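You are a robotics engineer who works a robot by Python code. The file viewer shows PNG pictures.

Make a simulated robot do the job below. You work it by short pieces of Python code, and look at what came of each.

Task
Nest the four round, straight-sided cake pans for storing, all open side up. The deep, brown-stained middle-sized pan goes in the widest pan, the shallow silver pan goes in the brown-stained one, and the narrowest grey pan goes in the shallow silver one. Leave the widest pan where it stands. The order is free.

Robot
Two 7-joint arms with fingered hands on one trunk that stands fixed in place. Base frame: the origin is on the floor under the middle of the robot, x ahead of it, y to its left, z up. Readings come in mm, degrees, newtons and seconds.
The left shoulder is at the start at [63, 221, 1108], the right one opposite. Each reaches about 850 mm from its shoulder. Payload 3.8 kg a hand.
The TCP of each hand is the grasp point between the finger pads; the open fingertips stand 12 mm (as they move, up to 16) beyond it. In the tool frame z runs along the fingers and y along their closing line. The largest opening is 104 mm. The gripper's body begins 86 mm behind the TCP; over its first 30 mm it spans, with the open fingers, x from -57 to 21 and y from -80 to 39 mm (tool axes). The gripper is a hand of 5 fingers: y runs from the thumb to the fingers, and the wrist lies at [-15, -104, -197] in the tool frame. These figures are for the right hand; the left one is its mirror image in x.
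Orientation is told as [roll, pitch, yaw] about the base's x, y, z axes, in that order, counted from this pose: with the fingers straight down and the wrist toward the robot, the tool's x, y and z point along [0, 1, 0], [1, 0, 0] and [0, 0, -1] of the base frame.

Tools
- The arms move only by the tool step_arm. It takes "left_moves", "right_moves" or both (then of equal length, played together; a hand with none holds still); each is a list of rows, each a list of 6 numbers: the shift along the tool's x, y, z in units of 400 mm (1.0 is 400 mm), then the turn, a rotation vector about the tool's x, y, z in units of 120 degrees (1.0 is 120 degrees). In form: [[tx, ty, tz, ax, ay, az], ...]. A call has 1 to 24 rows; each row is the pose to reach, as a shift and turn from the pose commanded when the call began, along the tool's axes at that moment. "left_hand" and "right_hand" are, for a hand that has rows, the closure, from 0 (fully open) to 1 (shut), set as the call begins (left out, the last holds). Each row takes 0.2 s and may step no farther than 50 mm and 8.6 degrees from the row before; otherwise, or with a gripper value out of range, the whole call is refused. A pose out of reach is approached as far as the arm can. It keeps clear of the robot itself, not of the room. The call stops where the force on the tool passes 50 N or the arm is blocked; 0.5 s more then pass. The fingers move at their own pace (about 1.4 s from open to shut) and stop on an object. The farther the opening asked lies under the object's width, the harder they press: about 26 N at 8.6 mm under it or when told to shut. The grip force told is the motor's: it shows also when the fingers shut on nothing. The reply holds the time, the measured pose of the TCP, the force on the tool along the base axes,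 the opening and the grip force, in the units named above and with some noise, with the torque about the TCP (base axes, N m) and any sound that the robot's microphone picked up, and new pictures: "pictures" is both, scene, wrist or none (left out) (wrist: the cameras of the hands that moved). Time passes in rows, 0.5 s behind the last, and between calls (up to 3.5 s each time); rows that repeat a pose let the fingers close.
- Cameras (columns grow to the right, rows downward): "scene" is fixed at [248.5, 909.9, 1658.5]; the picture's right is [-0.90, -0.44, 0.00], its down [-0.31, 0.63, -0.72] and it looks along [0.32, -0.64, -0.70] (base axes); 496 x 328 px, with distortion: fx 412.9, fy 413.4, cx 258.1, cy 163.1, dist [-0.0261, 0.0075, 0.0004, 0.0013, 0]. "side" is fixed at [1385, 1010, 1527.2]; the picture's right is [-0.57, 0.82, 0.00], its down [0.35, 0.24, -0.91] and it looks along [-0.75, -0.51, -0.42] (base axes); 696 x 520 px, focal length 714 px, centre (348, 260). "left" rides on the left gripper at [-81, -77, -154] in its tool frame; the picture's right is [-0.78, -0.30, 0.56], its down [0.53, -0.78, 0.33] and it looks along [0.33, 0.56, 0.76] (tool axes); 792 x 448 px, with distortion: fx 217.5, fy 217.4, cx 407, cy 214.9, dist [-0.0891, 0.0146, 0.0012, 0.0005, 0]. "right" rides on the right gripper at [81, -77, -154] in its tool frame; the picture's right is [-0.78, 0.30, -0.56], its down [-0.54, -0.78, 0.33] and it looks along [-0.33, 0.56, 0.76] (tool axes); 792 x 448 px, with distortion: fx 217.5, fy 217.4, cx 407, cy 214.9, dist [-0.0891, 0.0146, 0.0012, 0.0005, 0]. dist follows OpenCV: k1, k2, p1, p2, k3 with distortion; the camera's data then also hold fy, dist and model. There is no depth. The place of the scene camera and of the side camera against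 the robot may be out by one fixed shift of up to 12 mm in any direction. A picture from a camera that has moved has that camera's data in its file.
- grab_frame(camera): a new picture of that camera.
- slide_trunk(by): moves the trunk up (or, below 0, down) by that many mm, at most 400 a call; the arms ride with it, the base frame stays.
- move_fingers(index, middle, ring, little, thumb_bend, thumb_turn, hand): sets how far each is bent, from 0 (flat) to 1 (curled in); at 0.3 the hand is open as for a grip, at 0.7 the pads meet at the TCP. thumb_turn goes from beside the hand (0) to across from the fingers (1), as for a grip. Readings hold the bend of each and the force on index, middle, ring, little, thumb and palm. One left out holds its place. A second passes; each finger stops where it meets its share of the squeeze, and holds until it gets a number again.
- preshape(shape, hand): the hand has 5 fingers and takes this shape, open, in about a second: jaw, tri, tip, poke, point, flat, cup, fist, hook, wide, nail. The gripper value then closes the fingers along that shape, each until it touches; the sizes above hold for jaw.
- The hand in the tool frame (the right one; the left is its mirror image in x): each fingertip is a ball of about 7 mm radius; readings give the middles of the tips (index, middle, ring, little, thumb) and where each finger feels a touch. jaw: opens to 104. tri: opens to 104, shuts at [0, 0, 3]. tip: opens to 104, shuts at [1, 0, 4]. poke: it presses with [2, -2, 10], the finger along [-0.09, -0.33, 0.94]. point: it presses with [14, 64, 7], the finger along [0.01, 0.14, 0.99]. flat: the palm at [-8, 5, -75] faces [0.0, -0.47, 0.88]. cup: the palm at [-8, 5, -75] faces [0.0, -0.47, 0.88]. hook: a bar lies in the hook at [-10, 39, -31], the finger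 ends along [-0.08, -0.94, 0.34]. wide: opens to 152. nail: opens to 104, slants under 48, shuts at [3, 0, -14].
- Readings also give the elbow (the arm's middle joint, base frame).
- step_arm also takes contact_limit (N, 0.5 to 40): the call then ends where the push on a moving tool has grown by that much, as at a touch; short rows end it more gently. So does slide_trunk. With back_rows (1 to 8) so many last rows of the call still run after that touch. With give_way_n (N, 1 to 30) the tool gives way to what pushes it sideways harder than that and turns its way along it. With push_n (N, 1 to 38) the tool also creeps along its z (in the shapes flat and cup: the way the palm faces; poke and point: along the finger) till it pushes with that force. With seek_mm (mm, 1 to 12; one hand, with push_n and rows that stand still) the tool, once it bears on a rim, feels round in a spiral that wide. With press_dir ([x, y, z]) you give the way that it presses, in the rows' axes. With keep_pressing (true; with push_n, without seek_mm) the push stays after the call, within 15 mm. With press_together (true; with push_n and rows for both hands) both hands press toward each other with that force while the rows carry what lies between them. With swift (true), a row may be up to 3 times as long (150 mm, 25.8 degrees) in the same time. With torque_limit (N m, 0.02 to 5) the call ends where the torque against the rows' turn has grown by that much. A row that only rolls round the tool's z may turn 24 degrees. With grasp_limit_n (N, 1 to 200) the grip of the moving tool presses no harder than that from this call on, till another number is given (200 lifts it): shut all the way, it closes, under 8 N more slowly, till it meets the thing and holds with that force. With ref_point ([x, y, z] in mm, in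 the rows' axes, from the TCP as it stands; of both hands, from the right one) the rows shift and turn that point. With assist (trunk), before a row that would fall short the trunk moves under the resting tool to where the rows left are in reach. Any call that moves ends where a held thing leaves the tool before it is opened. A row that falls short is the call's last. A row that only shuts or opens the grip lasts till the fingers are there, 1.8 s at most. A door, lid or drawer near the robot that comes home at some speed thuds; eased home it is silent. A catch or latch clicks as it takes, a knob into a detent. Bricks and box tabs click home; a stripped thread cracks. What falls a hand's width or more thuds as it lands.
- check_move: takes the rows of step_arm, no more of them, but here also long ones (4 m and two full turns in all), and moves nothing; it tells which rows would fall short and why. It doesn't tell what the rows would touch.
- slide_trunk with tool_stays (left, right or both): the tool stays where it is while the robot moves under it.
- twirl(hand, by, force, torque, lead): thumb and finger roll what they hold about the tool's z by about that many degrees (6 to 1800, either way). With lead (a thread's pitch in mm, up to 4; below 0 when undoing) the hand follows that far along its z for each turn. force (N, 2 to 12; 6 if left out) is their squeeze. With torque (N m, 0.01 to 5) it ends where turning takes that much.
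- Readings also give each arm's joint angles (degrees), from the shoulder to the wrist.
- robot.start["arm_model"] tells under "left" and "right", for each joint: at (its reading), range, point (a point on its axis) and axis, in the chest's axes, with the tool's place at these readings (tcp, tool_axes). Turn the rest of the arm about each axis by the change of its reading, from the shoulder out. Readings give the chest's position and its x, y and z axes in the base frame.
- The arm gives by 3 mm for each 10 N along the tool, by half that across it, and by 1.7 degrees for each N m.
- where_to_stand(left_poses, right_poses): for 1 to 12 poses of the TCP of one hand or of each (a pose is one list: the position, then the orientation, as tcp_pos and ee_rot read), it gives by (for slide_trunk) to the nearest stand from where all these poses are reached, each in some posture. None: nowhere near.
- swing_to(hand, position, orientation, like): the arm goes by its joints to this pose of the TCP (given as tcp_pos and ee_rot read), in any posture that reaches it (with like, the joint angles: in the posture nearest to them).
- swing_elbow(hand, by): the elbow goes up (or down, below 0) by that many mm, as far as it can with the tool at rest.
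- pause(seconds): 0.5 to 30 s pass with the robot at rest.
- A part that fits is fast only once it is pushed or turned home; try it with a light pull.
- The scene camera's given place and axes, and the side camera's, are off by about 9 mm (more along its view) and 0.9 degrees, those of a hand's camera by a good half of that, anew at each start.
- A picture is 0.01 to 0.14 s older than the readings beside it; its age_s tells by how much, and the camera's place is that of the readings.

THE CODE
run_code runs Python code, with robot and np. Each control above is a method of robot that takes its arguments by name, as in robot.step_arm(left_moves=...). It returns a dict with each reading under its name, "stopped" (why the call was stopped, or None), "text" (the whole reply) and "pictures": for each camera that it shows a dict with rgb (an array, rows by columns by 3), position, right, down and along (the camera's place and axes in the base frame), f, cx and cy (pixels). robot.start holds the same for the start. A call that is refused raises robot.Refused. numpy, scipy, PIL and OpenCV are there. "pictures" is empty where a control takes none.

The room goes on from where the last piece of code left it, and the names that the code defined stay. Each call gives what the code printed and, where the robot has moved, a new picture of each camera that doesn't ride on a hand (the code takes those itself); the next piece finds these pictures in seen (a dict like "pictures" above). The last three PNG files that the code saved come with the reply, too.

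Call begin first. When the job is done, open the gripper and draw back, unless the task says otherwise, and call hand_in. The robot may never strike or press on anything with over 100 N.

Request:
begin()

```text
The code runs in /workdir/runs/start0.
time_s: 0.0
left_tcp_pos: [323.4, 462.1, 1204.5]
left_ee_rot: [0.0, 0.0, -0.1]
left_force: [-0.2, 0.4, 0.3]
left_torque: [0.0, -0.01, 0.0]
left_finger_gap: 103.4
left_gripper_force: 0.0
left_shape: jaw
left_bend: [0.3, 0.3, 0.3, 0.3, 0.3, 0.97]
left_finger forces: [0.0, 0.0, 0.1, 0.0, 0.1, 0.1]
left_fingertips: [[-6.4, 58.5, 2.9], [11.2, 59.5, 4.0], [28.0, 60.5, 0.3], [43.0, 56.8, -19.9], [0.6, -58.4, 1.5]]
left_joint angles: [-7.5, 85.3, 80.7, 106.3, 94.8, -115.2, 12.9]
left_elbow: [67.8, 517.4, 1110.8]
right_tcp_pos: [422.8, 79.8, 1227.9]
right_ee_rot: [0.0, 0.0, 0.0]
right_force: [0.1, 0.1, 0.6]
right_torque: [-0.02, -0.01, -0.01]
right_finger_gap: 103.3
right_gripper_force: 0.2
right_shape: jaw
right_bend: [0.3, 0.3, 0.3, 0.3, 0.3, 0.97]
right_finger forces: [0.1, 0.0, 0.1, 0.0, 0.0, 0.0]
right_fingertips: [[5.6, 58.6, 3.3], [-11.1, 59.1, 3.7], [-27.9, 59.1, 0.5], [-42.8, 57.0, -18.9], [0.2, -58.5, 2.5]]
right_joint angles: [132.9, 6.9, -68.4, 85.4, -96.8, 110.5, -103.6]
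right_elbow: [305.0, -230.4, 1271.9]
trunk travel left (down, up): [-190.0, 267.0]
chest position: [25.0, -0.3, 1116.0]
chest axes: [[0.9826, 0.0004, -0.1857], [-0.0004, 1.0, -0.0002], [0.1857, 0.0002, 0.9826]]
at 0 s; pictures: scene, side
```

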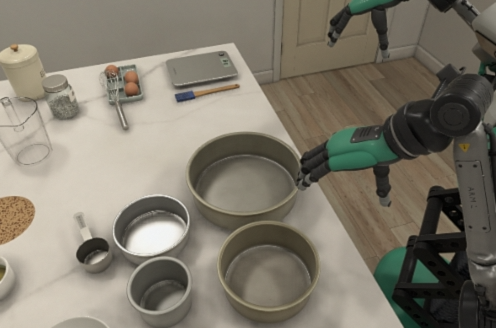

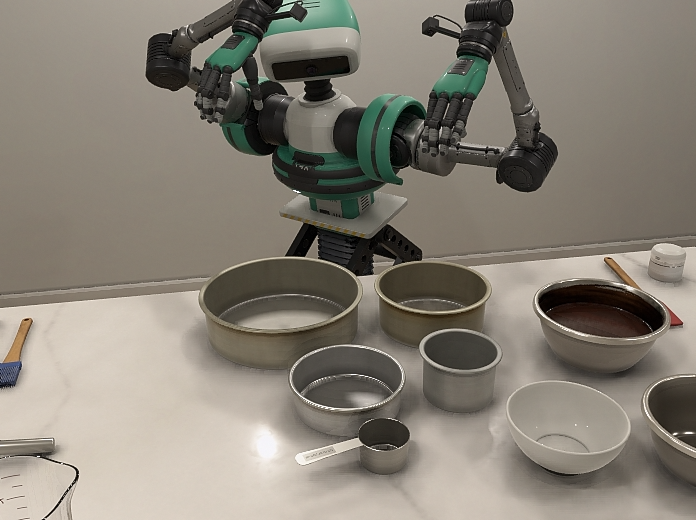

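```python
import cv2, json
from PIL import Image
print(robot.start.keys())
print(robot.start['arm_model'])
P={}
for c in ['scene','side','left','right']:
    r=robot.grab_frame(camera=c)
    p=r['pictures'][c]
    P[c]=p
    print(c,{k:v for k,v in p.items() if k!='rgb'})
def save(img,name,scale=1,crop=None):
    if crop is not None:
        x0,y0,x1,y1=crop; img=img[y0:y1,x0:x1]
    if scale!=1: img=cv2.resize(img,None,fx=scale,fy=scale,interpolation=cv2.INTER_CUBIC)
    Image.fromarray(img).save(name)
save(P['left']['rgb'],'left.png',1.5)
save(P['right']['rgb'],'right.png',1.5)
save(P['side']['rgb'],'side.png',3,(180,230,540,490))
```

```text
dict_keys(['stopped', 'text', 'time_s', 'left_tcp_pos', 'left_ee_rot', 'left_force', 'left_torque', 'left_finger_gap', 'left_gripper_force', 'left_shape', 'left_bend', 'left_finger forces', 'left_fingertips', 'left_joint angles', 'left_elbow', 'right_tcp_pos', 'right_ee_rot', 'right_force', 'right_torque', 'right_finger_gap', 'right_gripper_force', 'right_shape', 'right_bend', 'right_finger forces', 'right_fingertips', 'right_joint angles', 'right_elbow', 'trunk travel left (down, up)', 'chest position', 'chest axes', 'pictures', 'arm_model'])
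{'left': {'at': [-7.49, 85.26, 80.72, 106.3, 94.77, -115.17, 12.85], 'range': [[-66.0, 170.0], [-23.0, 147.0], [-147.0, 147.0], [2.0, 144.0], [-164.0, 164.0], [-115.0, 115.0], [-172.0, 172.0]], 'point': [[39.7, 151.9, 0.2], [39.7, 220.9, 0.3], [38.8, 308.2, -6.9], [45.1, 514.4, 4.6], [76.5, 522.2, 108.7], [138.8, 477.2, 318.1], [179.4, 477.2, 281.1]], 'axis': [[0.0, -1.0, -0.0001], [0.9915, 0.0, -0.1302], [0.0108, -0.9966, 0.0817], [0.9576, -0.0132, -0.2877], [-0.2793, 0.2017, -0.9388], [-0.1499, -0.9749, -0.1648], [-0.7396, -0.0001, 0.673]], 'slides': [False, False, False, False, False, False, False], 'tcp': [278.0, 462.2, 143.7], 'tool_axes': [[0.0001, 1.0, 0.0003], [0.9826, -0.0002, 0.1857], [0.1857, 0.0003, -0.9826]]}, 'right': {'at': [132.94, 6.86, -68.36, 85.38, -96.79, 110.52, -103.61], 'range': [[-66.0, 170.0], [-23.0, 147.0], [-147.0, 147.0], [2.0, 144.0], [-164.0, 164.0], [-115.0, 115.0], [-172.0, 172.0]], 'point': [[39.7, -152.2, 0.2], [39.7, -221.3, 0.2], [103.4, -231.7, 59.5], [246.9, -228.9, 208.0], [257.1, -139.1, 269.0], [232.4, 63.9, 358.0], [273.0, 63.9, 321.0]], 'axis': [[0.0, -1.0, -0.0001], [0.6814, 0.0001, -0.7319], [0.7267, -0.1195, 0.6765], [-0.6656, -0.3662, 0.6503], [-0.1109, 0.9102, 0.3991], [-0.6542, 0.2354, -0.7188], [0.7396, 0.0002, -0.6731]], 'slides': [False, False, False, False, False, False, False], 'tcp': [371.6, 79.0, 183.5], 'tool_axes': [[-0.0001, 1.0, 0.0001], [0.9826, 0.0001, 0.1856], [0.1856, 0.0002, -0.9826]]}}
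scene {'position': array([ 248.5,  909.9, 1658.5]), 'right': array([-0.8961, -0.4439,  0.    ]), 'down': array([-0.3102,  0.6263, -0.7152]), 'along': array([ 0.3175, -0.6409, -0.6989]), 'f': 412.9, 'cx': 258.1, 'cy': 163.1, 'fy': 413.4, 'dist': array([-0.0261,  0.0075,  0.0004,  0.0013,  0.    ]), 'model': 'radial', 'age_s': 0.031}
side {'position': array([1385. , 1010. , 1527.2]), 'right': array([-0.5679,  0.8231,  0.    ]), 'down': array([ 0.3487,  0.2406, -0.9058]), 'along': array([-0.7456, -0.5144, -0.4236]), 'f': 714.3, 'cx': 348.0, 'cy': 260.0, 'age_s': 0.024}
left {'position': array([ 247.4,  382.3, 1357.5]), 'right': array([-0.2965, -0.7759, -0.5568]), 'down': array([-0.7762,  0.5354, -0.3328]), 'along': array([ 0.5563,  0.3335, -0.7611]), 'f': 217.5, 'cx': 407.0, 'cy': 214.9, 'fy': 217.4, 'dist': array([-0.0891,  0.0146,  0.0012,  0.0005,  0.    ]), 'model': 'radial', 'age_s': 0.036}
right {'position': array([ 346.7,  159.8, 1379.5]), 'right': array([ 0.2981, -0.7767,  0.5549]), 'down': array([-0.777 , -0.5351, -0.3317]), 'along': array([ 0.5546, -0.3322, -0.763 ]), 'f': 217.5, 'cx': 407.0, 'cy': 214.9, 'fy': 217.4, 'dist': array([-0.0891,  0.0146,  0.0012,  0.0005,  0.    ]), 'model': 'radial', 'age_s': 0.032}
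at 0 s; pictures: left.png, right.png, side.png
```

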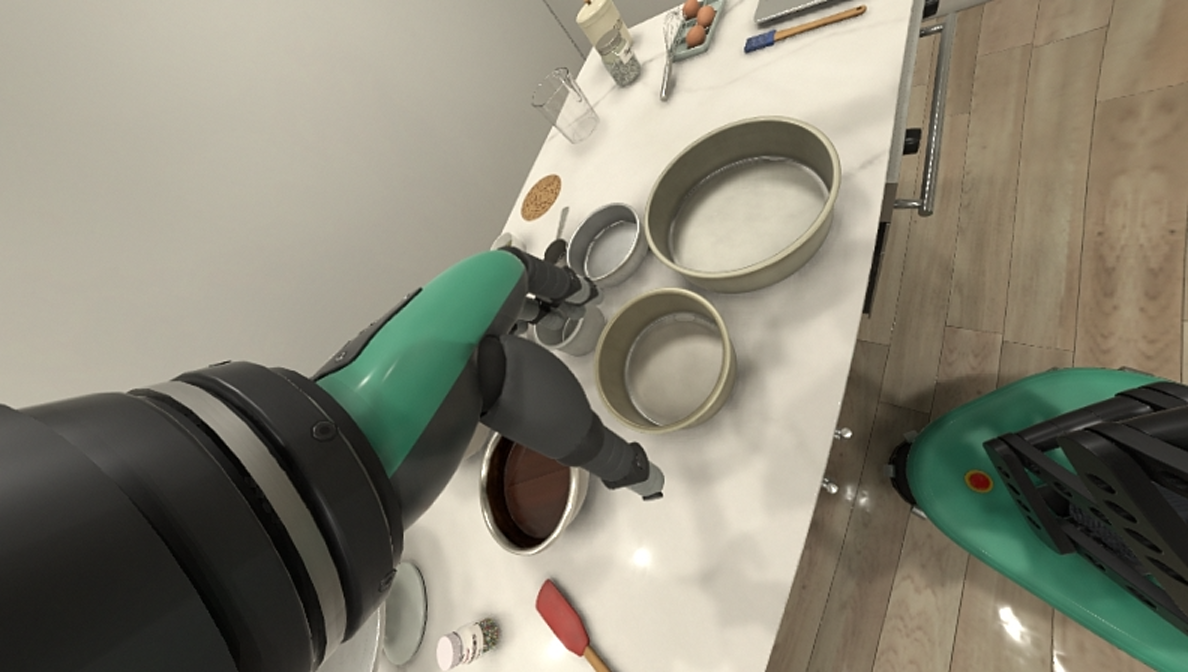

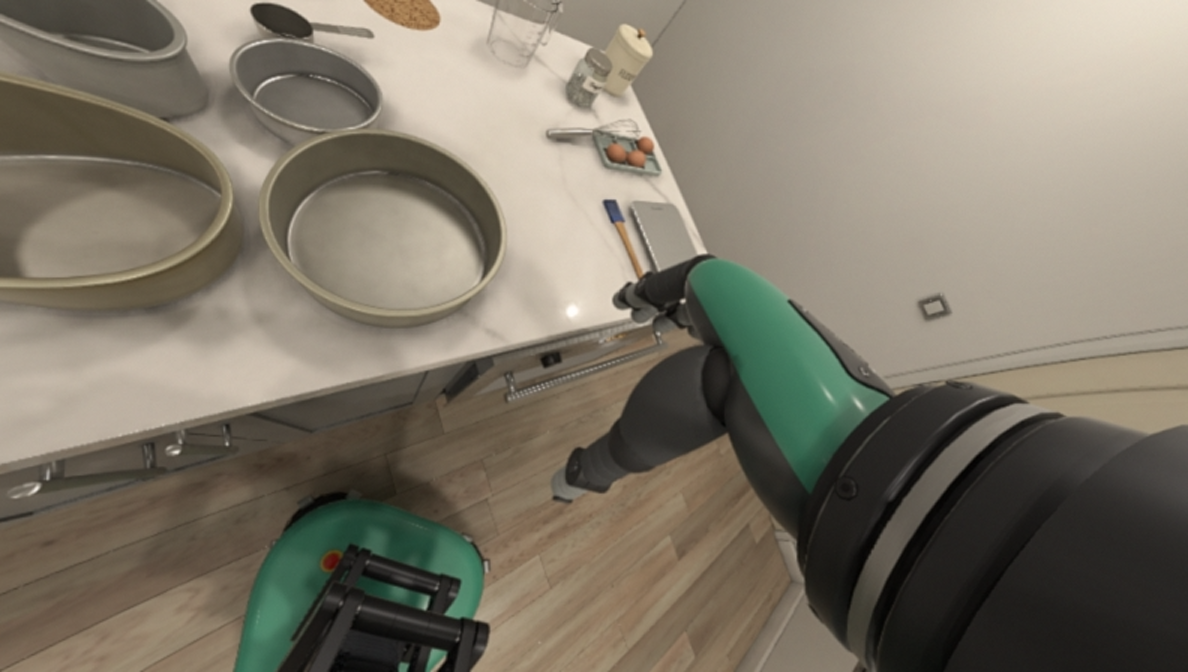

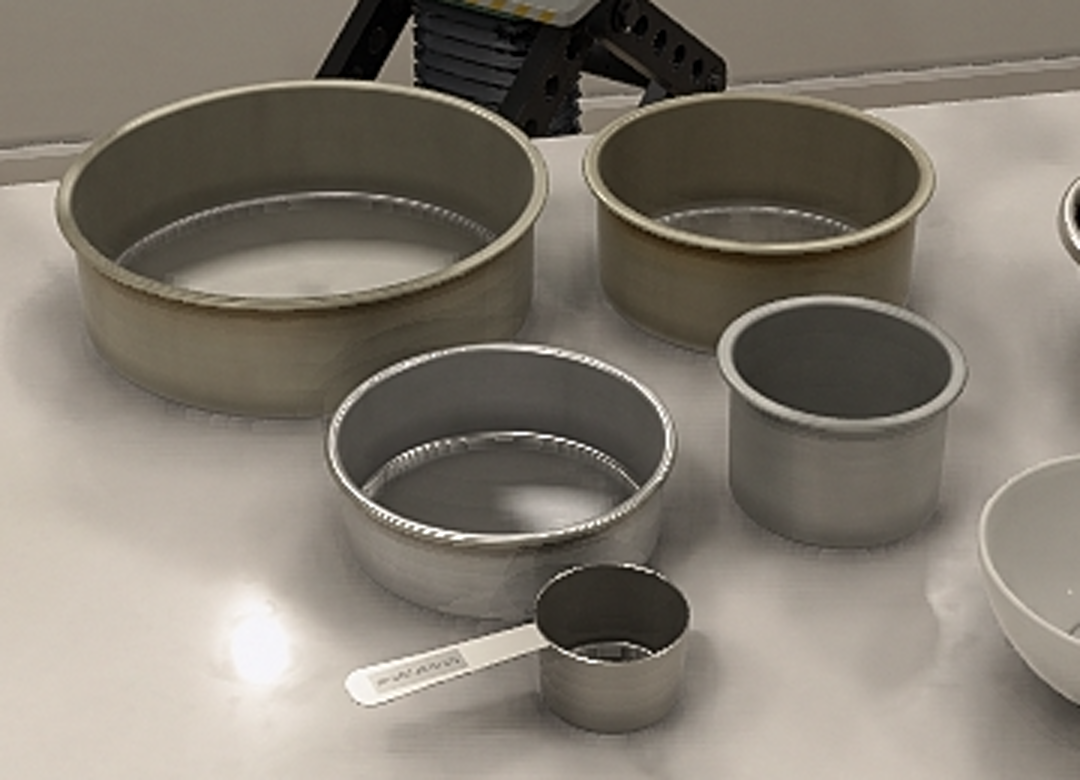

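```python
save(P['scene']['rgb'],'scene.png',4,(60,110,340,328))
save(P['left']['rgb'],'left.png',4,(330,60,590,310))
save(P['right']['rgb'],'right.png',3,(0,0,370,230))
```

```text
at 0 s; pictures: scene.png, left.png, right.png
```

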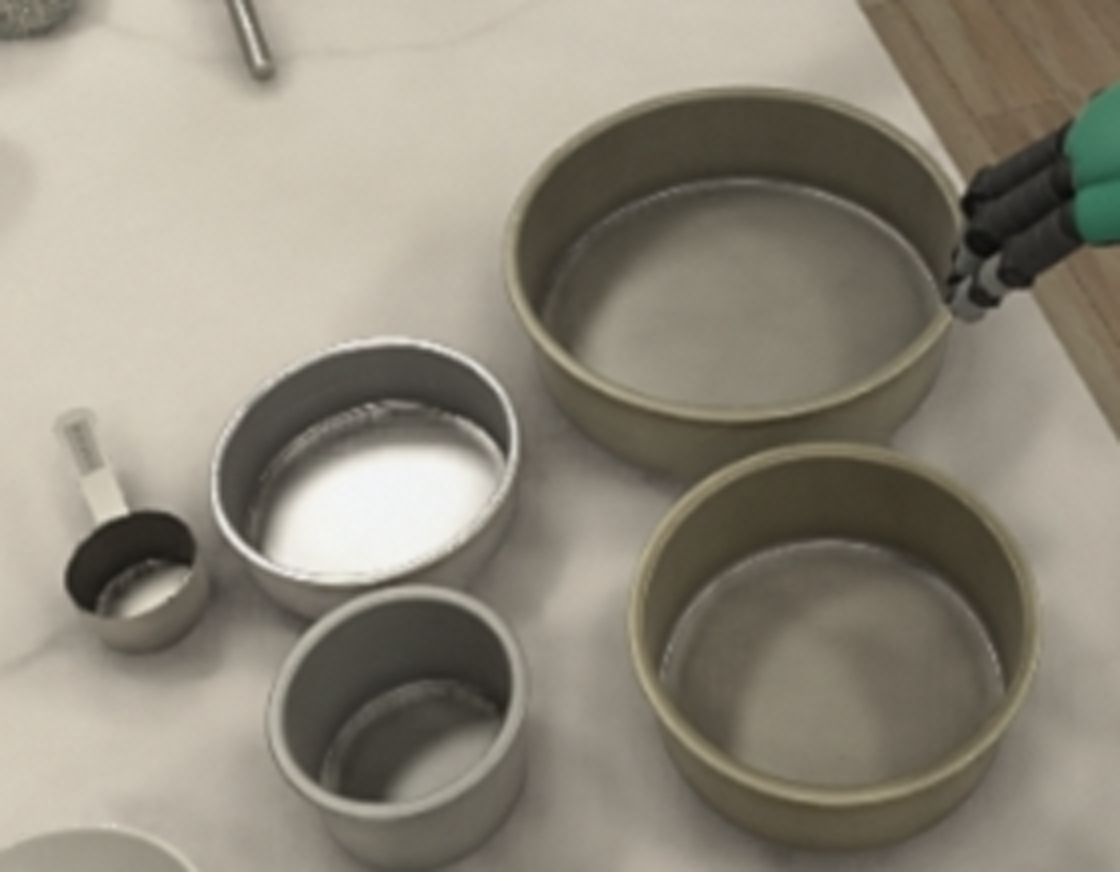

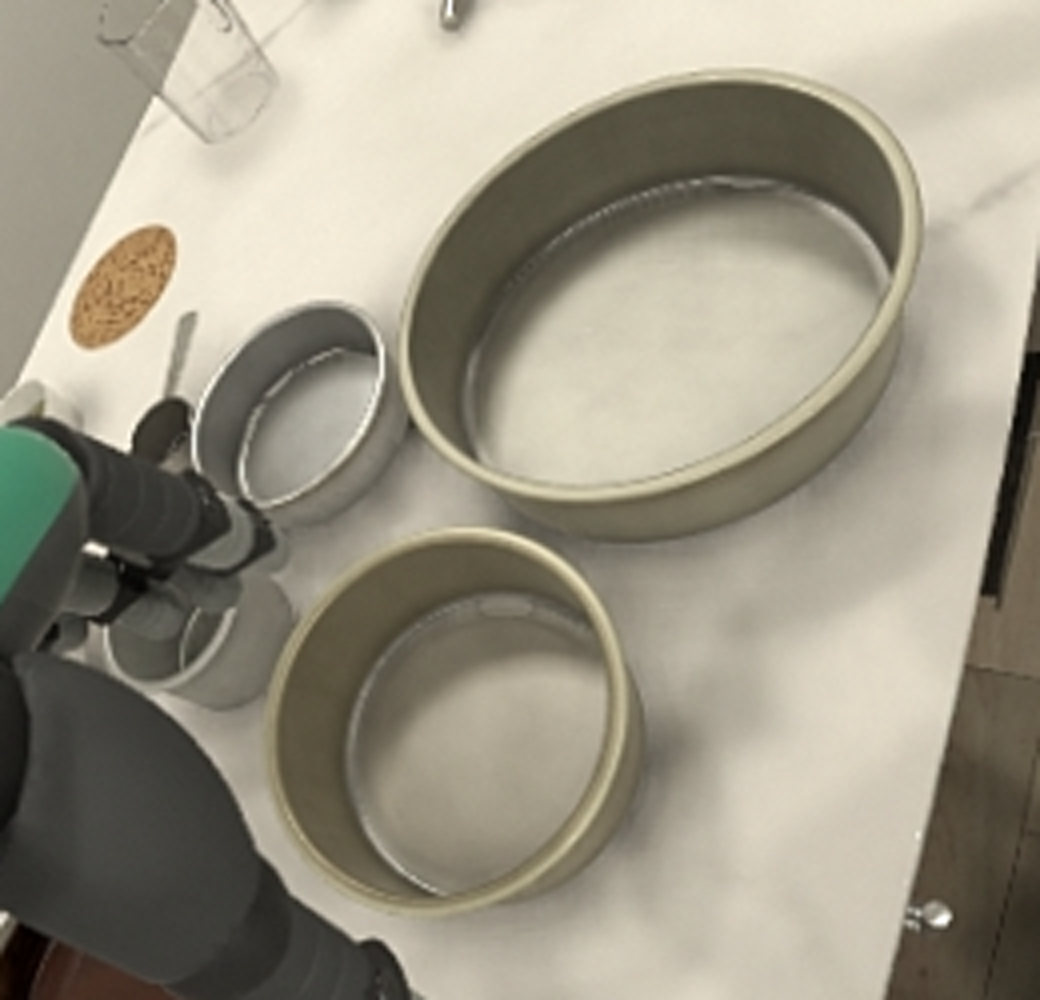

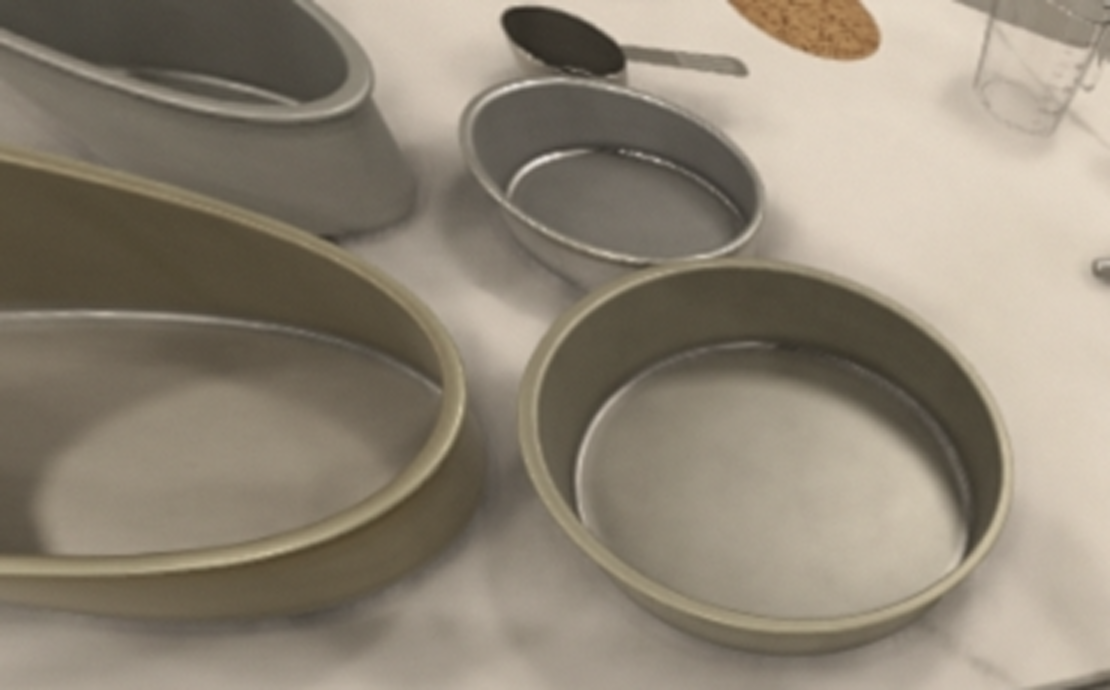

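```python
from scipy.optimize import least_squares
from scipy.spatial.transform import Rotation as Rot
def Kd(p):
    K=np.array([[p['f'],0,p['cx']],[0,p.get('fy',p['f']),p['cy']],[0,0,1.]])
    return K,np.array(p.get('dist',np.zeros(5)),float)
def camR(p):
    R=np.array([p['right'],p['down'],p['along']],float)
    u,s,vt=np.linalg.svd(R); return u@vt
def proj(p,X,corr=None):
    X=np.atleast_2d(X).astype(float); R=camR(p); pos=np.array(p['position'],float)
    if corr is not None:
        R=Rot.from_rotvec(np.radians(corr[3:6])).as_matrix()@R; pos=pos+corr[:3]
    c=(X-pos)@R.T
    K,d=Kd(p)
    x=c[:,0]/c[:,2]; y=c[:,1]/c[:,2]; r2=x*x+y*y
    k=1+d[0]*r2+d[1]*r2**2+d[4]*r2**3
    xd=x*k+2*d[2]*x*y+d[3]*(r2+2*x*x); yd=y*k+d[2]*(r2+2*y*y)+2*d[3]*x*y
    return np.c_[K[0,0]*xd+K[0,2],K[1,1]*yd+K[1,2]]
def rays(p,uv):
    K,d=Kd(p)
    uv=np.atleast_2d(uv).astype(float)
    n=cv2.undistortPointsIter(uv.reshape(-1,1,2),K,d,None,None,(cv2.TERM_CRITERIA_COUNT|cv2.TERM_CRITERIA_EPS,100,1e-9)).reshape(-1,2)
    v=np.c_[n,np.ones(len(n))]@camR(p)
    return v/np.linalg.norm(v,axis=1)[:,None]
def onz(p,uv,z):
    v=rays(p,uv); o=np.array(p['position'],float)
    return o+v*((z-o[2])/v[:,2])[:,None]
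def uncrop(pts,x0,y0,s): return (np.array(pts,float)+0.5)/s-0.5+[x0,y0]
obs={
'W':{'side':uncrop([(64,205),(543,180),(310,84),(300,303),(130,277),(480,258),(140,116),(470,110)],180,230,3),
     'scene':uncrop([(511,260),(735,92),(735,414),(590,378),(900,362),(570,147),(890,130)],60,110,4),
     'left':uncrop([(404,360),(735,74),(915,215),(590,494),(800,412),(500,168),(460,460),(860,112)],330,60,4),
     'right':uncrop([(529,420),(740,264),(1006,470),(800,626),(620,570),(920,322),(590,305),(950,578)],0,0,3)},
'B':{'side':uncrop([(590,168),(929,178),(750,97),(770,246),(650,224),(880,226),(650,114),(870,118)],180,230,3),
     'scene':uncrop([(637,620),(1032,630),(830,450),(835,798),(700,745),(970,752),(700,495),(965,502)],60,110,4),
     'left':uncrop([(273,740),(470,533),(622,700),(420,908),(320,860),(560,835),(340,603),(575,580)],330,60,4),
     'right':uncrop([(455,400),(200,565),(380,502),(200,208),(380,280),(50,165)],0,0,3)},
'S':{'side':uncrop([(329,440),(673,440),(500,346),(500,541),(380,510),(620,513),(390,371),(620,372)],180,230,3),
     'scene':uncrop([(216,485),(515,440),(390,342),(335,582),(270,385),(460,535)],60,110,4),
     'left':uncrop([(196,440),(325,304),(384,370),(340,462),(245,345),(275,503)],330,60,4),
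     'right':uncrop([(466,130),(560,80),(760,205),(660,261),(540,228),(690,118)],0,0,3)},
'G':{'side':uncrop([(725,355),(960,372),(835,300),(845,422),(770,405),(920,410),(770,312),(915,318)],180,230,3),
     'scene':uncrop([(276,715),(520,685),(420,591),(380,810),(320,630),(480,770),(310,785),(490,615)],60,110,4),
     'right':uncrop([(360,75),(270,114),(100,78),(320,15)],0,0,3)}}
def fitcircle(o,x0=None):
    def res(q):
        r=[]
        for c,uv in o.items():
            X=onz(P[c],uv,q[2]); r+=list(np.linalg.norm(X[:,:2]-q[:2],axis=1)-q[3])
        return r
    c=list(o)[0]; X=onz(P[c],o[c],900)
    s=least_squares(res,[*X.mean(0)[:2],900,80])
    return s.x,np.std(s.fun)
for k,o in obs.items():
    q,e=fitcircle(o); print(k,q.round(1),round(e,1))
    for c in o:
        X=onz(P[c],o[c],q[2])
        s=least_squares(lambda w:np.linalg.norm(X[:,:2]-w[:2],axis=1)-w[2],[q[0],q[1],q[3]])
        print('   ',c,s.x.round(1),np.std(s.fun).round(1))
```

```text
W [587.1 311.9 979.4 132.1] 8.0
    side [582.4 320.4 130.9] 1.3
    scene [577.6 318.8 130.7] 0.3
    left [597.8 301.4 134.5] 0.5
    right [591.2 309.3 132.5] 1.0
B [427.1 512.6 979.   94.3] 6.8
    side [421.3 518.7  92.5] 2.3
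    scene [421.6 518.4  93.1] 1.0
    left [436.3 504.3  94.1] 2.7
    right [429.8 508.9  95.1] 1.0
S [698.6 526.4 956.8  79.8] 6.9
    side [695.3 532.5  79.6] 0.6
    scene [690.  530.2  78.2] 0.8
    left [709.5 516.3  80.6] 0.4
    right [701.1 521.5  79.7] 0.7
G [580.6 646.2 980.1  55.8] 3.6
    side [578.4 648.3  54.3] 1.3
    scene [578.7 647.1  54.7] 0.3
    right [587.5 643.2  57.4] 0.0
at 0 s; pictures: none, as the robot has not moved
```

```python
KIN=[]
r=robot.preshape(shape='wide',hand='left'); print(r['text'])
for b in [0.0,0.1,0.2,0.3,0.4,0.5,0.6]:
    r=robot.move_fingers(index=b,middle=b,ring=b,little=b,thumb_bend=b,thumb_turn=0.97,hand='left')
    print(b,r['left_bend'],r['left_fingertips'],r['left_finger_gap'])
    KIN.append((r['left_bend'],r['left_fingertips']))
r=robot.preshape(shape='wide',hand='left')
```

```text
time_s: 0.9
left_tcp_pos: [323.5, 462.0, 1204.5]
left_ee_rot: [0.0, 0.0, -0.1]
left_force: [0.2, 0.5, 0.8]
left_torque: [0.01, 0.02, -0.03]
left_finger_gap: 150.2
left_gripper_force: 0.0
left_shape: wide
left_bend: [0.15, 0.17, 0.16, 0.05, 0.0, 1.0]
left_finger forces: [0.0, 0.0, 0.1, 0.1, 0.0, 0.0]
left_fingertips: [[-6.2, 80.8, -13.1], [11.1, 82.1, -11.9], [27.7, 79.0, -12.6], [45.1, 72.2, -33.4], [0.0, -82.7, -13.8]]
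left_joint angles: [-7.5, 85.3, 80.7, 106.3, 94.8, -115.2, 12.9]
left_elbow: [67.8, 517.4, 1110.8]
right_tcp_pos: [422.8, 79.6, 1227.9]
right_ee_rot: [0.0, 0.0, 0.0]
right_force: [-0.1, 0.5, -0.2]
right_torque: [0.0, 0.0, -0.03]
right_finger_gap: 103.3
right_gripper_force: 0.0
right_shape: jaw
right_bend: [0.3, 0.3, 0.3, 0.3, 0.3, 0.97]
right_finger forces: [0.1, 0.0, 0.1, 0.0, 0.0, 0.0]
right_fingertips: [[5.6, 58.6, 3.3], [-11.1, 59.1, 3.7], [-27.9, 59.1, 0.5], [-42.8, 57.0, -18.9], [0.2, -58.5, 2.5]]
right_joint angles: [132.9, 6.9, -68.4, 85.4, -96.8, 110.5, -103.6]
right_elbow: [305.0, -230.4, 1271.9]
trunk travel left (down, up): [-190.0, 267.0]
chest position: [25.0, -0.3, 1116.0]
chest axes: [[0.9826, 0.0, -0.1857], [0.0, 1.0, -0.0001], [0.1857, 0.0001, 0.9826]]
0.0 [0.0, 0.1, 0.03, 0.0, 0.03, 0.92] [[-11.5, 96.7, -25.1], [10.3, 92.5, -10.4], [32.3, 95.1, -20.9], [54.7, 77.5, -38.5], [-7.4, -78.5, -7.4]] 160.4
0.1 [0.1, 0.1, 0.09, 0.08, 0.15, 0.96] [[-9.4, 86.2, -14.1], [11.2, 92.7, -8.1], [30.8, 86.9, -12.3], [49.4, 71.6, -30.3], [-6.4, -75.8, -6.3]] 146.6
0.2 [0.2, 0.2, 0.2, 0.23, 0.13, 0.97] [[-7.9, 73.2, -3.8], [11.8, 75.9, 0.1], [28.7, 73.6, -4.7], [46.2, 62.3, -22.0], [-5.0, -67.9, -2.5]] 126.2
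0.3 [0.31, 0.3, 0.3, 0.3, 0.3, 0.95] [[-5.6, 57.9, 2.6], [10.5, 59.7, 4.2], [28.1, 60.0, 0.3], [43.7, 56.9, -18.5], [-5.1, -60.7, 1.9]] 102.3
0.4 [0.36, 0.4, 0.4, 0.4, 0.39, 0.96] [[-5.7, 51.5, 3.5], [11.0, 45.6, 4.2], [28.4, 47.0, 1.3], [42.5, 47.8, -13.6], [-5.6, -48.2, 2.7]] 83.9
0.5 [0.5, 0.5, 0.5, 0.49, 0.49, 0.97] [[-6.3, 33.4, 4.9], [10.7, 33.0, 3.8], [28.7, 33.6, 0.7], [43.0, 36.6, -11.8], [-5.1, -32.9, 2.0]] 53.1
0.6 [0.6, 0.59, 0.59, 0.6, 0.6, 0.99] [[-5.8, 19.7, 3.6], [11.3, 20.2, 4.3], [28.0, 21.5, 1.2], [42.9, 23.5, -11.5], [-3.8, -21.8, 3.3]] 26.8
at 9 s; pictures: scene, side
```

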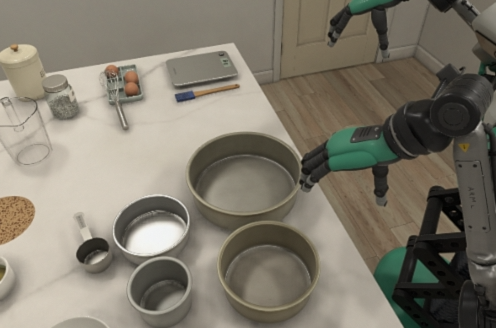

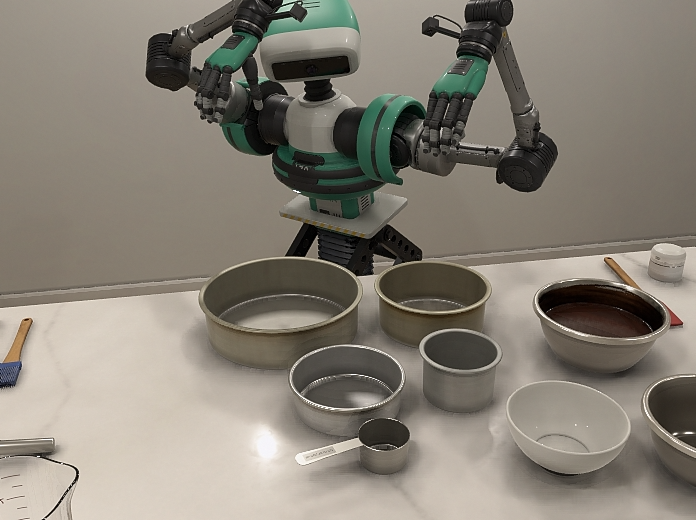

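```python
R0=np.array([[0,1,0],[1,0,0],[0,0,-1.]]).T
def Rof(rpy): return Rot.from_euler('xyz',rpy,degrees=True).as_matrix()@R0
def rpyof(R): return Rot.from_matrix(R@R0.T).as_euler('xyz',degrees=True)
LAST=r
def upd(r):
    global LAST; LAST=r; return r
def cur(h='left'): return np.array(LAST[h+'_tcp_pos'],float),Rof(LAST[h+'_ee_rot'])
CMD={h:cur(h) for h in ['left','right']}
def mkrows(p0,Ra,p1,Rb,step=25,astep=5,ease=True,hold=0):
    d=Ra.T@(np.array(p1,float)-p0); rv=Rot.from_matrix(Ra.T@Rb).as_rotvec(degrees=True)
    n=max(np.linalg.norm(d)/step,np.linalg.norm(rv)/astep)
    if ease:
        n=int(max(1,np.ceil(n*1.57))); s=(1-np.cos(np.pi*np.arange(1,n+1)/n))/2
    else:
        n=int(max(1,np.ceil(n))); s=np.arange(1,n+1)/n
    s=list(s)+[1.0]*hold
    return [[*(d*t/400),*(rv*t/120)] for t in s]
def show(r,h='left'):
    print('t',r['time_s'],'stop',r['stopped'],'pos',r[h+'_tcp_pos'],'rot',r[h+'_ee_rot'],'F',r[h+'_force'],'T',r[h+'_torque'],'gap',r[h+'_finger_gap'],'grip',r[h+'_gripper_force'],'ff',r[h+'_finger forces'])
    known=('time_s','left_','right_','trunk travel','chest ')
    for l in r['text'].split('\n'):
        if l.strip() and not l.startswith(known): print('   >>',l)
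        elif 'touch' in l and l.startswith(h): print('   >>',l)
def goto(p1,rpy=None,h='left',step=25,astep=5,ease=True,hold=0,frm='cmd',quiet=False,**kw):
    p0,Ra=CMD[h] if frm=='cmd' else cur(h)
    Rb=Ra if rpy is None else Rof(rpy)
    rows=mkrows(p0,Ra,p1,Rb,step,astep,ease,hold)
    assert len(rows)<=24,len(rows)
    r=upd(robot.step_arm(**{h+'_moves':[[float(v) for v in x] for x in rows]},**kw))
    if r['stopped'] is None and np.linalg.norm(np.array(r[h+'_tcp_pos'])-p1)<6: CMD[h]=(np.array(p1,float),Rb)
    else: CMD[h]=cur(h)
    if not quiet: show(r,h)
    return r
def chk(p1,rpy=None,h='left'):
    p0,Ra=CMD[h]; Rb=Ra if rpy is None else Rof(rpy)
    rows=mkrows(p0,Ra,p1,Rb,40,8,False)
    r=robot.check_move(**{h+'_moves':[[float(v) for v in x] for x in rows]})
    print(r['text'])
for nm,ps in {'S':[[700,525,925,0,0,25]],'S_hi':[[700,525,925,0,0,25],[700,525,1060,0,0,25],[587,312,925,0,0,25],[587,312,1060,0,0,25]],
              'all':[[700,525,925,0,0,25],[700,525,1060,0,0,25],[587,312,925,0,0,25],[587,312,1080,0,0,25],[427,512,940,0,0,25],[427,512,1080,0,0,25],[580,646,950,0,0,35],[580,646,1080,0,0,35]]}.items():
    print(nm,robot.where_to_stand(left_poses=ps)['text'])
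chk([427,512,1120],[0,0,25])
chk([587,312,1120],[0,0,25])
chk([700,525,1100],[0,0,25])
chk([700,525,925],[0,0,25])
```

```text
S by: -100.0
S_hi by: None
all by: None
every row is in reach
left fingertips at the last pose, as now bent (base frame): [[503.0, 542.0, 1133.0], [497.0, 557.0, 1132.0], [488.0, 572.0, 1134.0], [477.0, 586.0, 1155.0], [353.0, 478.0, 1133.0]]
every row is in reach
left fingertips at the last pose, as now bent (base frame): [[664.0, 342.0, 1133.0], [657.0, 358.0, 1132.0], [648.0, 372.0, 1134.0], [637.0, 386.0, 1155.0], [513.0, 278.0, 1133.0]]
left hand would fall short: row 10 (row 10: joint 2 at its end (1 is at the shoulder); short by 10.0 mm and 1.0 degrees; no clear posture reaches the last pose from here; it does with the tool turned by [6.0, -14.0, 0.0] degrees about the base axes; with assist the robot looks for a place from which the rows are in reach)
left fingertips at the last pose, as now bent (base frame): [[776.0, 555.0, 1113.0], [770.0, 571.0, 1112.0], [761.0, 585.0, 1114.0], [750.0, 599.0, 1135.0], [626.0, 491.0, 1113.0]]
every row is in reach
left fingertips at the last pose, as now bent (base frame): [[776.0, 555.0, 938.0], [770.0, 571.0, 937.0], [761.0, 585.0, 939.0], [750.0, 599.0, 960.0], [626.0, 491.0, 938.0]]
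at 10 s; pictures: scene, side
```

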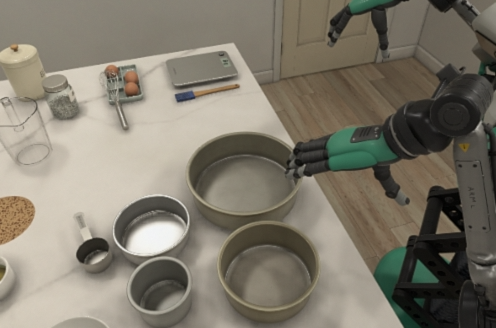

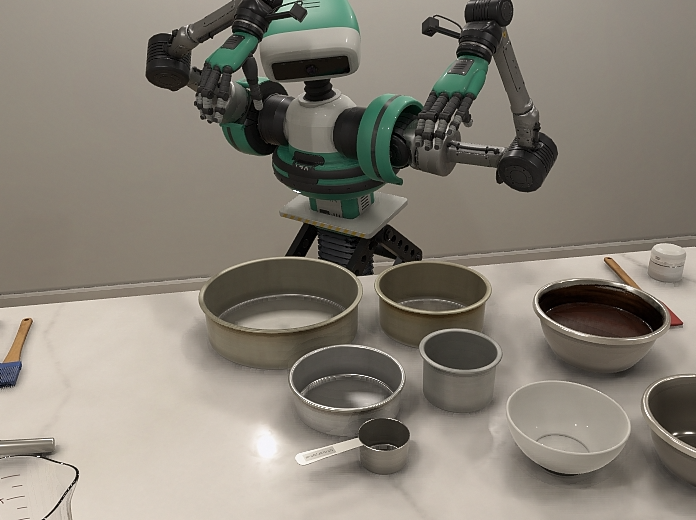

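```python
AM=robot.start['arm_model']
def fk(q,h='left',cp=None,cR=None):
    m=AM[h]; R=np.eye(3); t=np.zeros(3); pts=[]
    for i in range(7):
        a=np.array(m['axis'][i]); a=a/np.linalg.norm(a); p=np.array(m['point'][i])
        pts.append(R@p+t)
        Ri=Rot.from_rotvec(a*np.radians(q[i]-m['at'][i])).as_matrix()
        t=R@(p-Ri@p)+t; R=R@Ri
    tcp=R@np.array(m['tcp'])+t; Rt=R@np.array(m['tool_axes']).T
    if cp is None: cp=np.array(LAST['chest position']); cR=np.array(LAST['chest axes']).T
    return cp+cR@tcp,cR@Rt,np.array([cp+cR@p for p in pts])
p,R,pts=fk(LAST['left_joint angles']); print(p,rpyof(R),pts.round())
lim=np.array(AM['left']['range'])
def ik(p1,rpy,q0,h='left',cp=None,cR=None,marg=0):
    Rb=Rof(rpy)
    def res(q):
        p,R,_=fk(q,h,cp,cR)
        return np.r_[p-p1,3*Rot.from_matrix(R@Rb.T).as_rotvec(degrees=True),0.002*(q-q0)]
    s=least_squares(res,np.clip(q0,lim[:,0]+marg+.1,lim[:,1]-marg-.1),bounds=(lim[:,0]+marg,lim[:,1]-marg),max_nfev=60)
    return s.x,np.linalg.norm(s.fun[:6])
q0=np.array(LAST['left_joint angles'])
for nm,xy in {'S':(700,525),'W':(587,312),'B':(427,512),'G':(580,646)}.items():
    for yaw in [-30,0,25,50]:
        out=[]
        for z in [925,1000,1060]:
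            q,e=ik(np.array([*xy,z]),[0,0,yaw],q0); out.append((z,round(e,1),q.round().astype(int).tolist()))
        print(nm,yaw,out)
```

```text
[ 324.81974004  461.74985772 1205.48043368] [ 0.07020591  0.06528552 -0.08565975] [[  64.  152. 1109.]
 [  64.  221. 1109.]
 [  62.  308. 1102.]
 [  70.  514. 1112.]
 [ 120.  522. 1209.]
 [ 221.  477. 1403.]
 [ 254.  477. 1359.]]
S -30 [(925, np.float64(29.1), [-66, 138, 39, 25, 164, -57, -65]), (1000, np.float64(29.4), [-65, 143, 41, 11, 164, -68, -64]), (1060, np.float64(35.7), [-59, 144, 38, 11, 163, -71, -61])]
S 0 [(925, np.float64(0.0), [-66, 143, 28, 22, 164, -50, -33]), (1000, np.float64(2.1), [-64, 146, 32, 11, 159, -61, -32]), (1060, np.float64(9.0), [-58, 147, 30, 11, 157, -64, -30])]
S 25 [(925, np.float64(0.0), [-55, 142, 23, 41, 133, -39, 15]), (1000, np.float64(0.0), [-52, 141, 35, 37, 123, -51, 14]), (1060, np.float64(0.0), [-53, 145, 41, 24, 124, -60, 8])]
S 50 [(925, np.float64(0.0), [-60, 144, 35, 39, 105, -52, 53]), (1000, np.float64(0.0), [-57, 144, 45, 34, 99, -62, 47]), (1060, np.float64(1.0), [-64, 147, 90, 21, 65, -74, 37])]
W -30 [(925, np.float64(0.0), [-32, 123, 29, 94, 124, -35, -17]), (1000, np.float64(0.0), [-32, 119, 42, 92, 118, -49, -12]), (1060, np.float64(0.0), [-31, 120, 49, 87, 119, -58, -12])]
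W 0 [(925, np.float64(0.0), [-29, 124, 28, 103, 85, -39, 46]), (1000, np.float64(0.0), [-32, 118, 46, 101, 88, -55, 38]), (1060, np.float64(0.0), [-28, 120, 49, 97, 94, -61, 33])]
W 25 [(925, np.float64(0.0), [-31, 131, 31, 105, 75, -53, 80]), (1000, np.float64(0.0), [-29, 127, 41, 102, 81, -64, 71]), (1060, np.float64(0.0), [-29, 126, 50, 98, 84, -72, 64])]
W 50 [(925, np.float64(0.0), [-36, 139, 35, 100, 79, -68, 103]), (1000, np.float64(0.0), [-32, 136, 41, 98, 83, -76, 95]), (1060, np.float64(0.0), [-28, 137, 45, 93, 87, -82, 89])]
B -30 [(925, np.float64(0.0), [-4, 62, 42, 98, 88, -87, -37]), (1000, np.float64(0.0), [-8, 73, 49, 95, 97, -89, -33]), (1060, np.float64(0.0), [-18, 82, 61, 91, 104, -91, -31])]
B 0 [(925, np.float64(0.0), [-11, 58, 47, 111, 69, -82, -4]), (1000, np.float64(0.0), [-15, 68, 56, 109, 78, -86, 1]), (1060, np.float64(0.0), [-18, 77, 64, 104, 84, -89, 2])]
B 25 [(925, np.float64(0.0), [-13, 59, 45, 118, 53, -85, 27]), (1000, np.float64(0.0), [-12, 68, 52, 116, 62, -91, 29]), (1060, np.float64(0.0), [-15, 77, 60, 112, 69, -95, 30])]
B 50 [(925, np.float64(0.0), [-23, 70, 46, 120, 47, -90, 61]), (1000, np.float64(0.0), [-25, 77, 57, 118, 56, -97, 60]), (1060, np.float64(0.0), [-23, 83, 63, 114, 62, -102, 57])]
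G -30 [(925, np.float64(19.4), [94, 51, -22, 11, 63, -81, -76]), (1000, np.float64(22.8), [-61, 128, 38, 11, 164, -79, -76]), (1060, np.float64(29.4), [-53, 130, 32, 11, 164, -81, -73])]
G 0 [(925, np.float64(0.0), [-49, 120, 26, 40, 153, -50, -43]), (1000, np.float64(0.0), [-54, 117, 60, 35, 122, -64, -34]), (1060, np.float64(0.0), [-48, 127, 44, 20, 138, -71, -40])]
G 25 [(925, np.float64(0.0), [-38, 116, 24, 57, 115, -41, 7]), (1000, np.float64(0.0), [-41, 112, 46, 54, 101, -56, 7]), (1060, np.float64(0.0), [-34, 118, 41, 47, 108, -61, 3])]
G 50 [(925, np.float64(0.0), [-40, 117, 29, 61, 89, -50, 49]), (1000, np.float64(0.0), [-38, 116, 40, 58, 86, -61, 43]), (1060, np.float64(0.0), [-32, 121, 36, 53, 93, -65, 38])]
at 10 s; pictures: none, as the robot has not moved
```

```python
print(onz(P['scene'],[(235,43),(400,326)],903).round())
r=upd(robot.preshape(shape='jaw',hand='left'))
V={}
def snap(name,c='left',scale=1.5,sv=True):
    p=robot.grab_frame(camera=c)['pictures'][c]; V[name]=p
    if sv: save(p['rgb'],name+'.png',scale)
    return p
r=goto([400,600,1110],[0,0,25],hold=2); print(r['left_joint angles'],r['left_elbow']); snap('v1')
r=goto([560,640,1070],[0,0,30],hold=2); print(r['left_joint angles'],r['left_elbow']); snap('v2')
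r=goto([580,400,1090],[0,0,25],hold=2); print(r['left_joint angles'],r['left_elbow']); snap('v3')
```

```text
[[ 954. -320.  903.]
 [ 160.  490.  903.]]
t 13.7 stop None pos [400.9, 601.5, 1110.0] rot [-0.2, 0.4, 25.2] F [-0.2, 0.8, -0.1] T [0.01, 0.0, -0.03] gap 99.2 grip 0.2 ff [0.1, 0.0, 0.0, 0.0, 0.1, 0.0]
   >> left joints allow a turn about the tool's z of: [90.0, -50.0]
[-14.1, 80.7, 68.5, 93.6, 71.0, -97.9, 13.4] [66.7, 513.9, 1086.2]
t 16.4 stop None pos [560.9, 641.3, 1071.2] rot [-0.1, 0.2, 30.2] F [-0.6, -0.4, 0.7] T [0.02, 0.01, 0.0] gap 99.2 grip 0.0 ff [0.1, 0.0, 0.0, 0.1, 0.0, 0.0]
   >> left joints allow a turn about the tool's z of: [40.0, -70.0]
[-34.0, 111.2, 54.1, 56.3, 90.0, -68.2, 14.5] [167.6, 485.0, 1182.9]
t 20.1 stop None pos [581.5, 402.3, 1090.4] rot [0.3, -0.1, 25.1] F [0.3, 0.1, -0.2] T [-0.01, 0.03, -0.01] gap 99.2 grip 0.1 ff [0.0, 0.1, 0.0, 0.0, 0.1, 0.1]
   >> left joints allow a turn about the tool's z of: [100.0, -80.0]
[-32.9, 116.1, 59.5, 90.8, 81.4, -77.2, 48.8] [178.9, 472.0, 1208.1]
at 20 s; pictures: scene, side, v1.png, v2.png, v3.png
```

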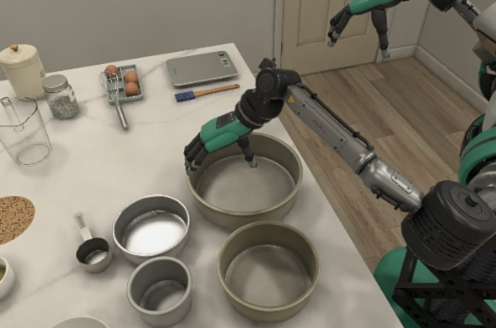

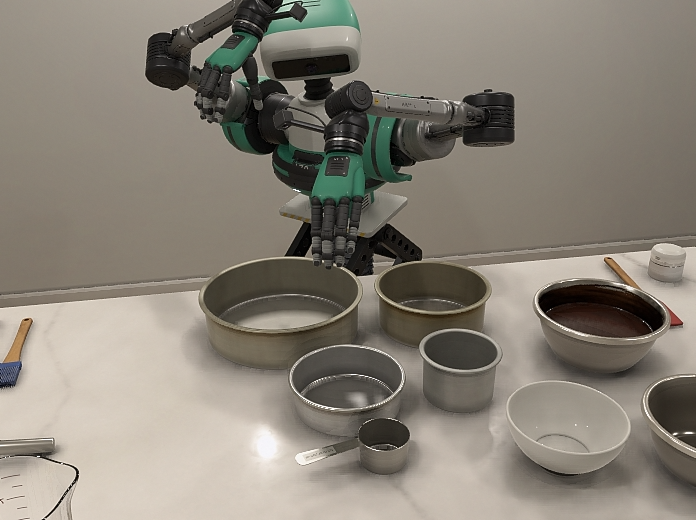

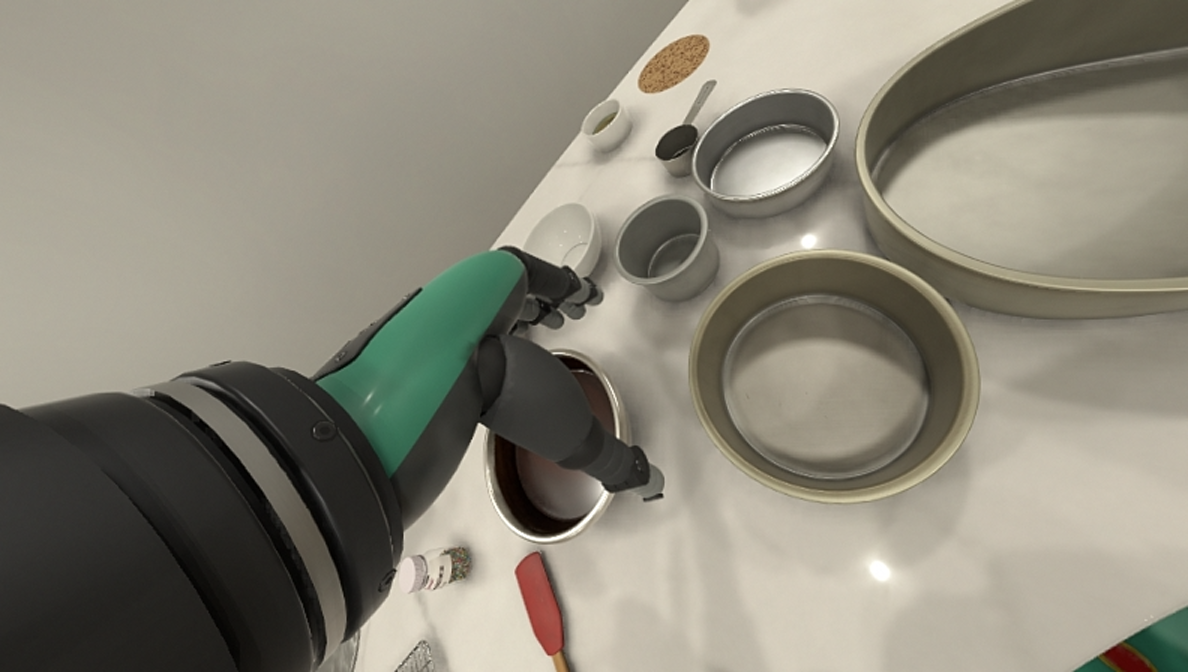

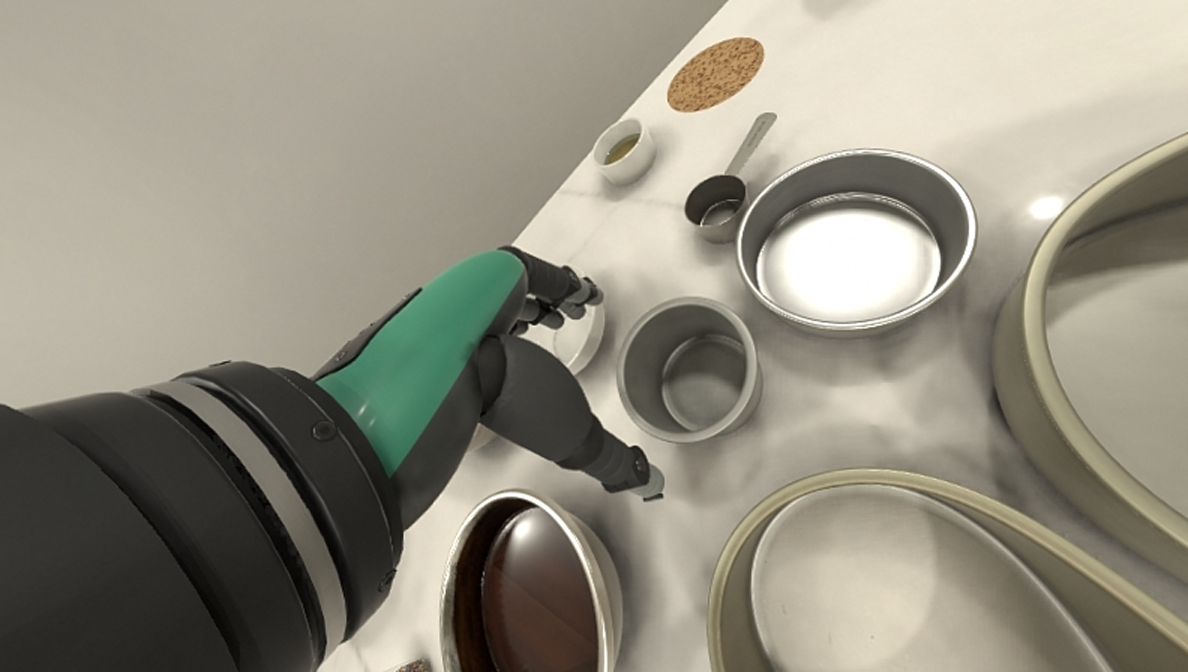

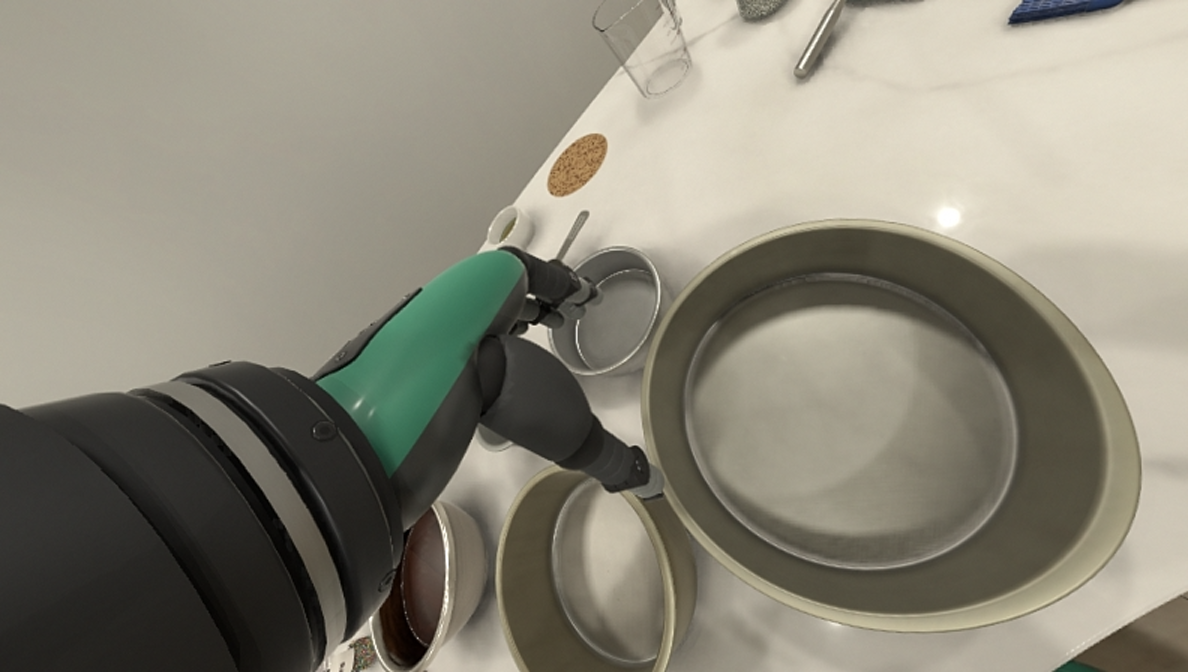

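```python
save(V['v1']['rgb'],'a.png',4,(400,40,680,345))
save(V['v2']['rgb'],'b.png',4,(400,85,680,345))
save(V['v3']['rgb'],'c.png',2.5,(320,130,780,448))
```

```text
at 20 s; pictures: a.png, b.png, c.png
```

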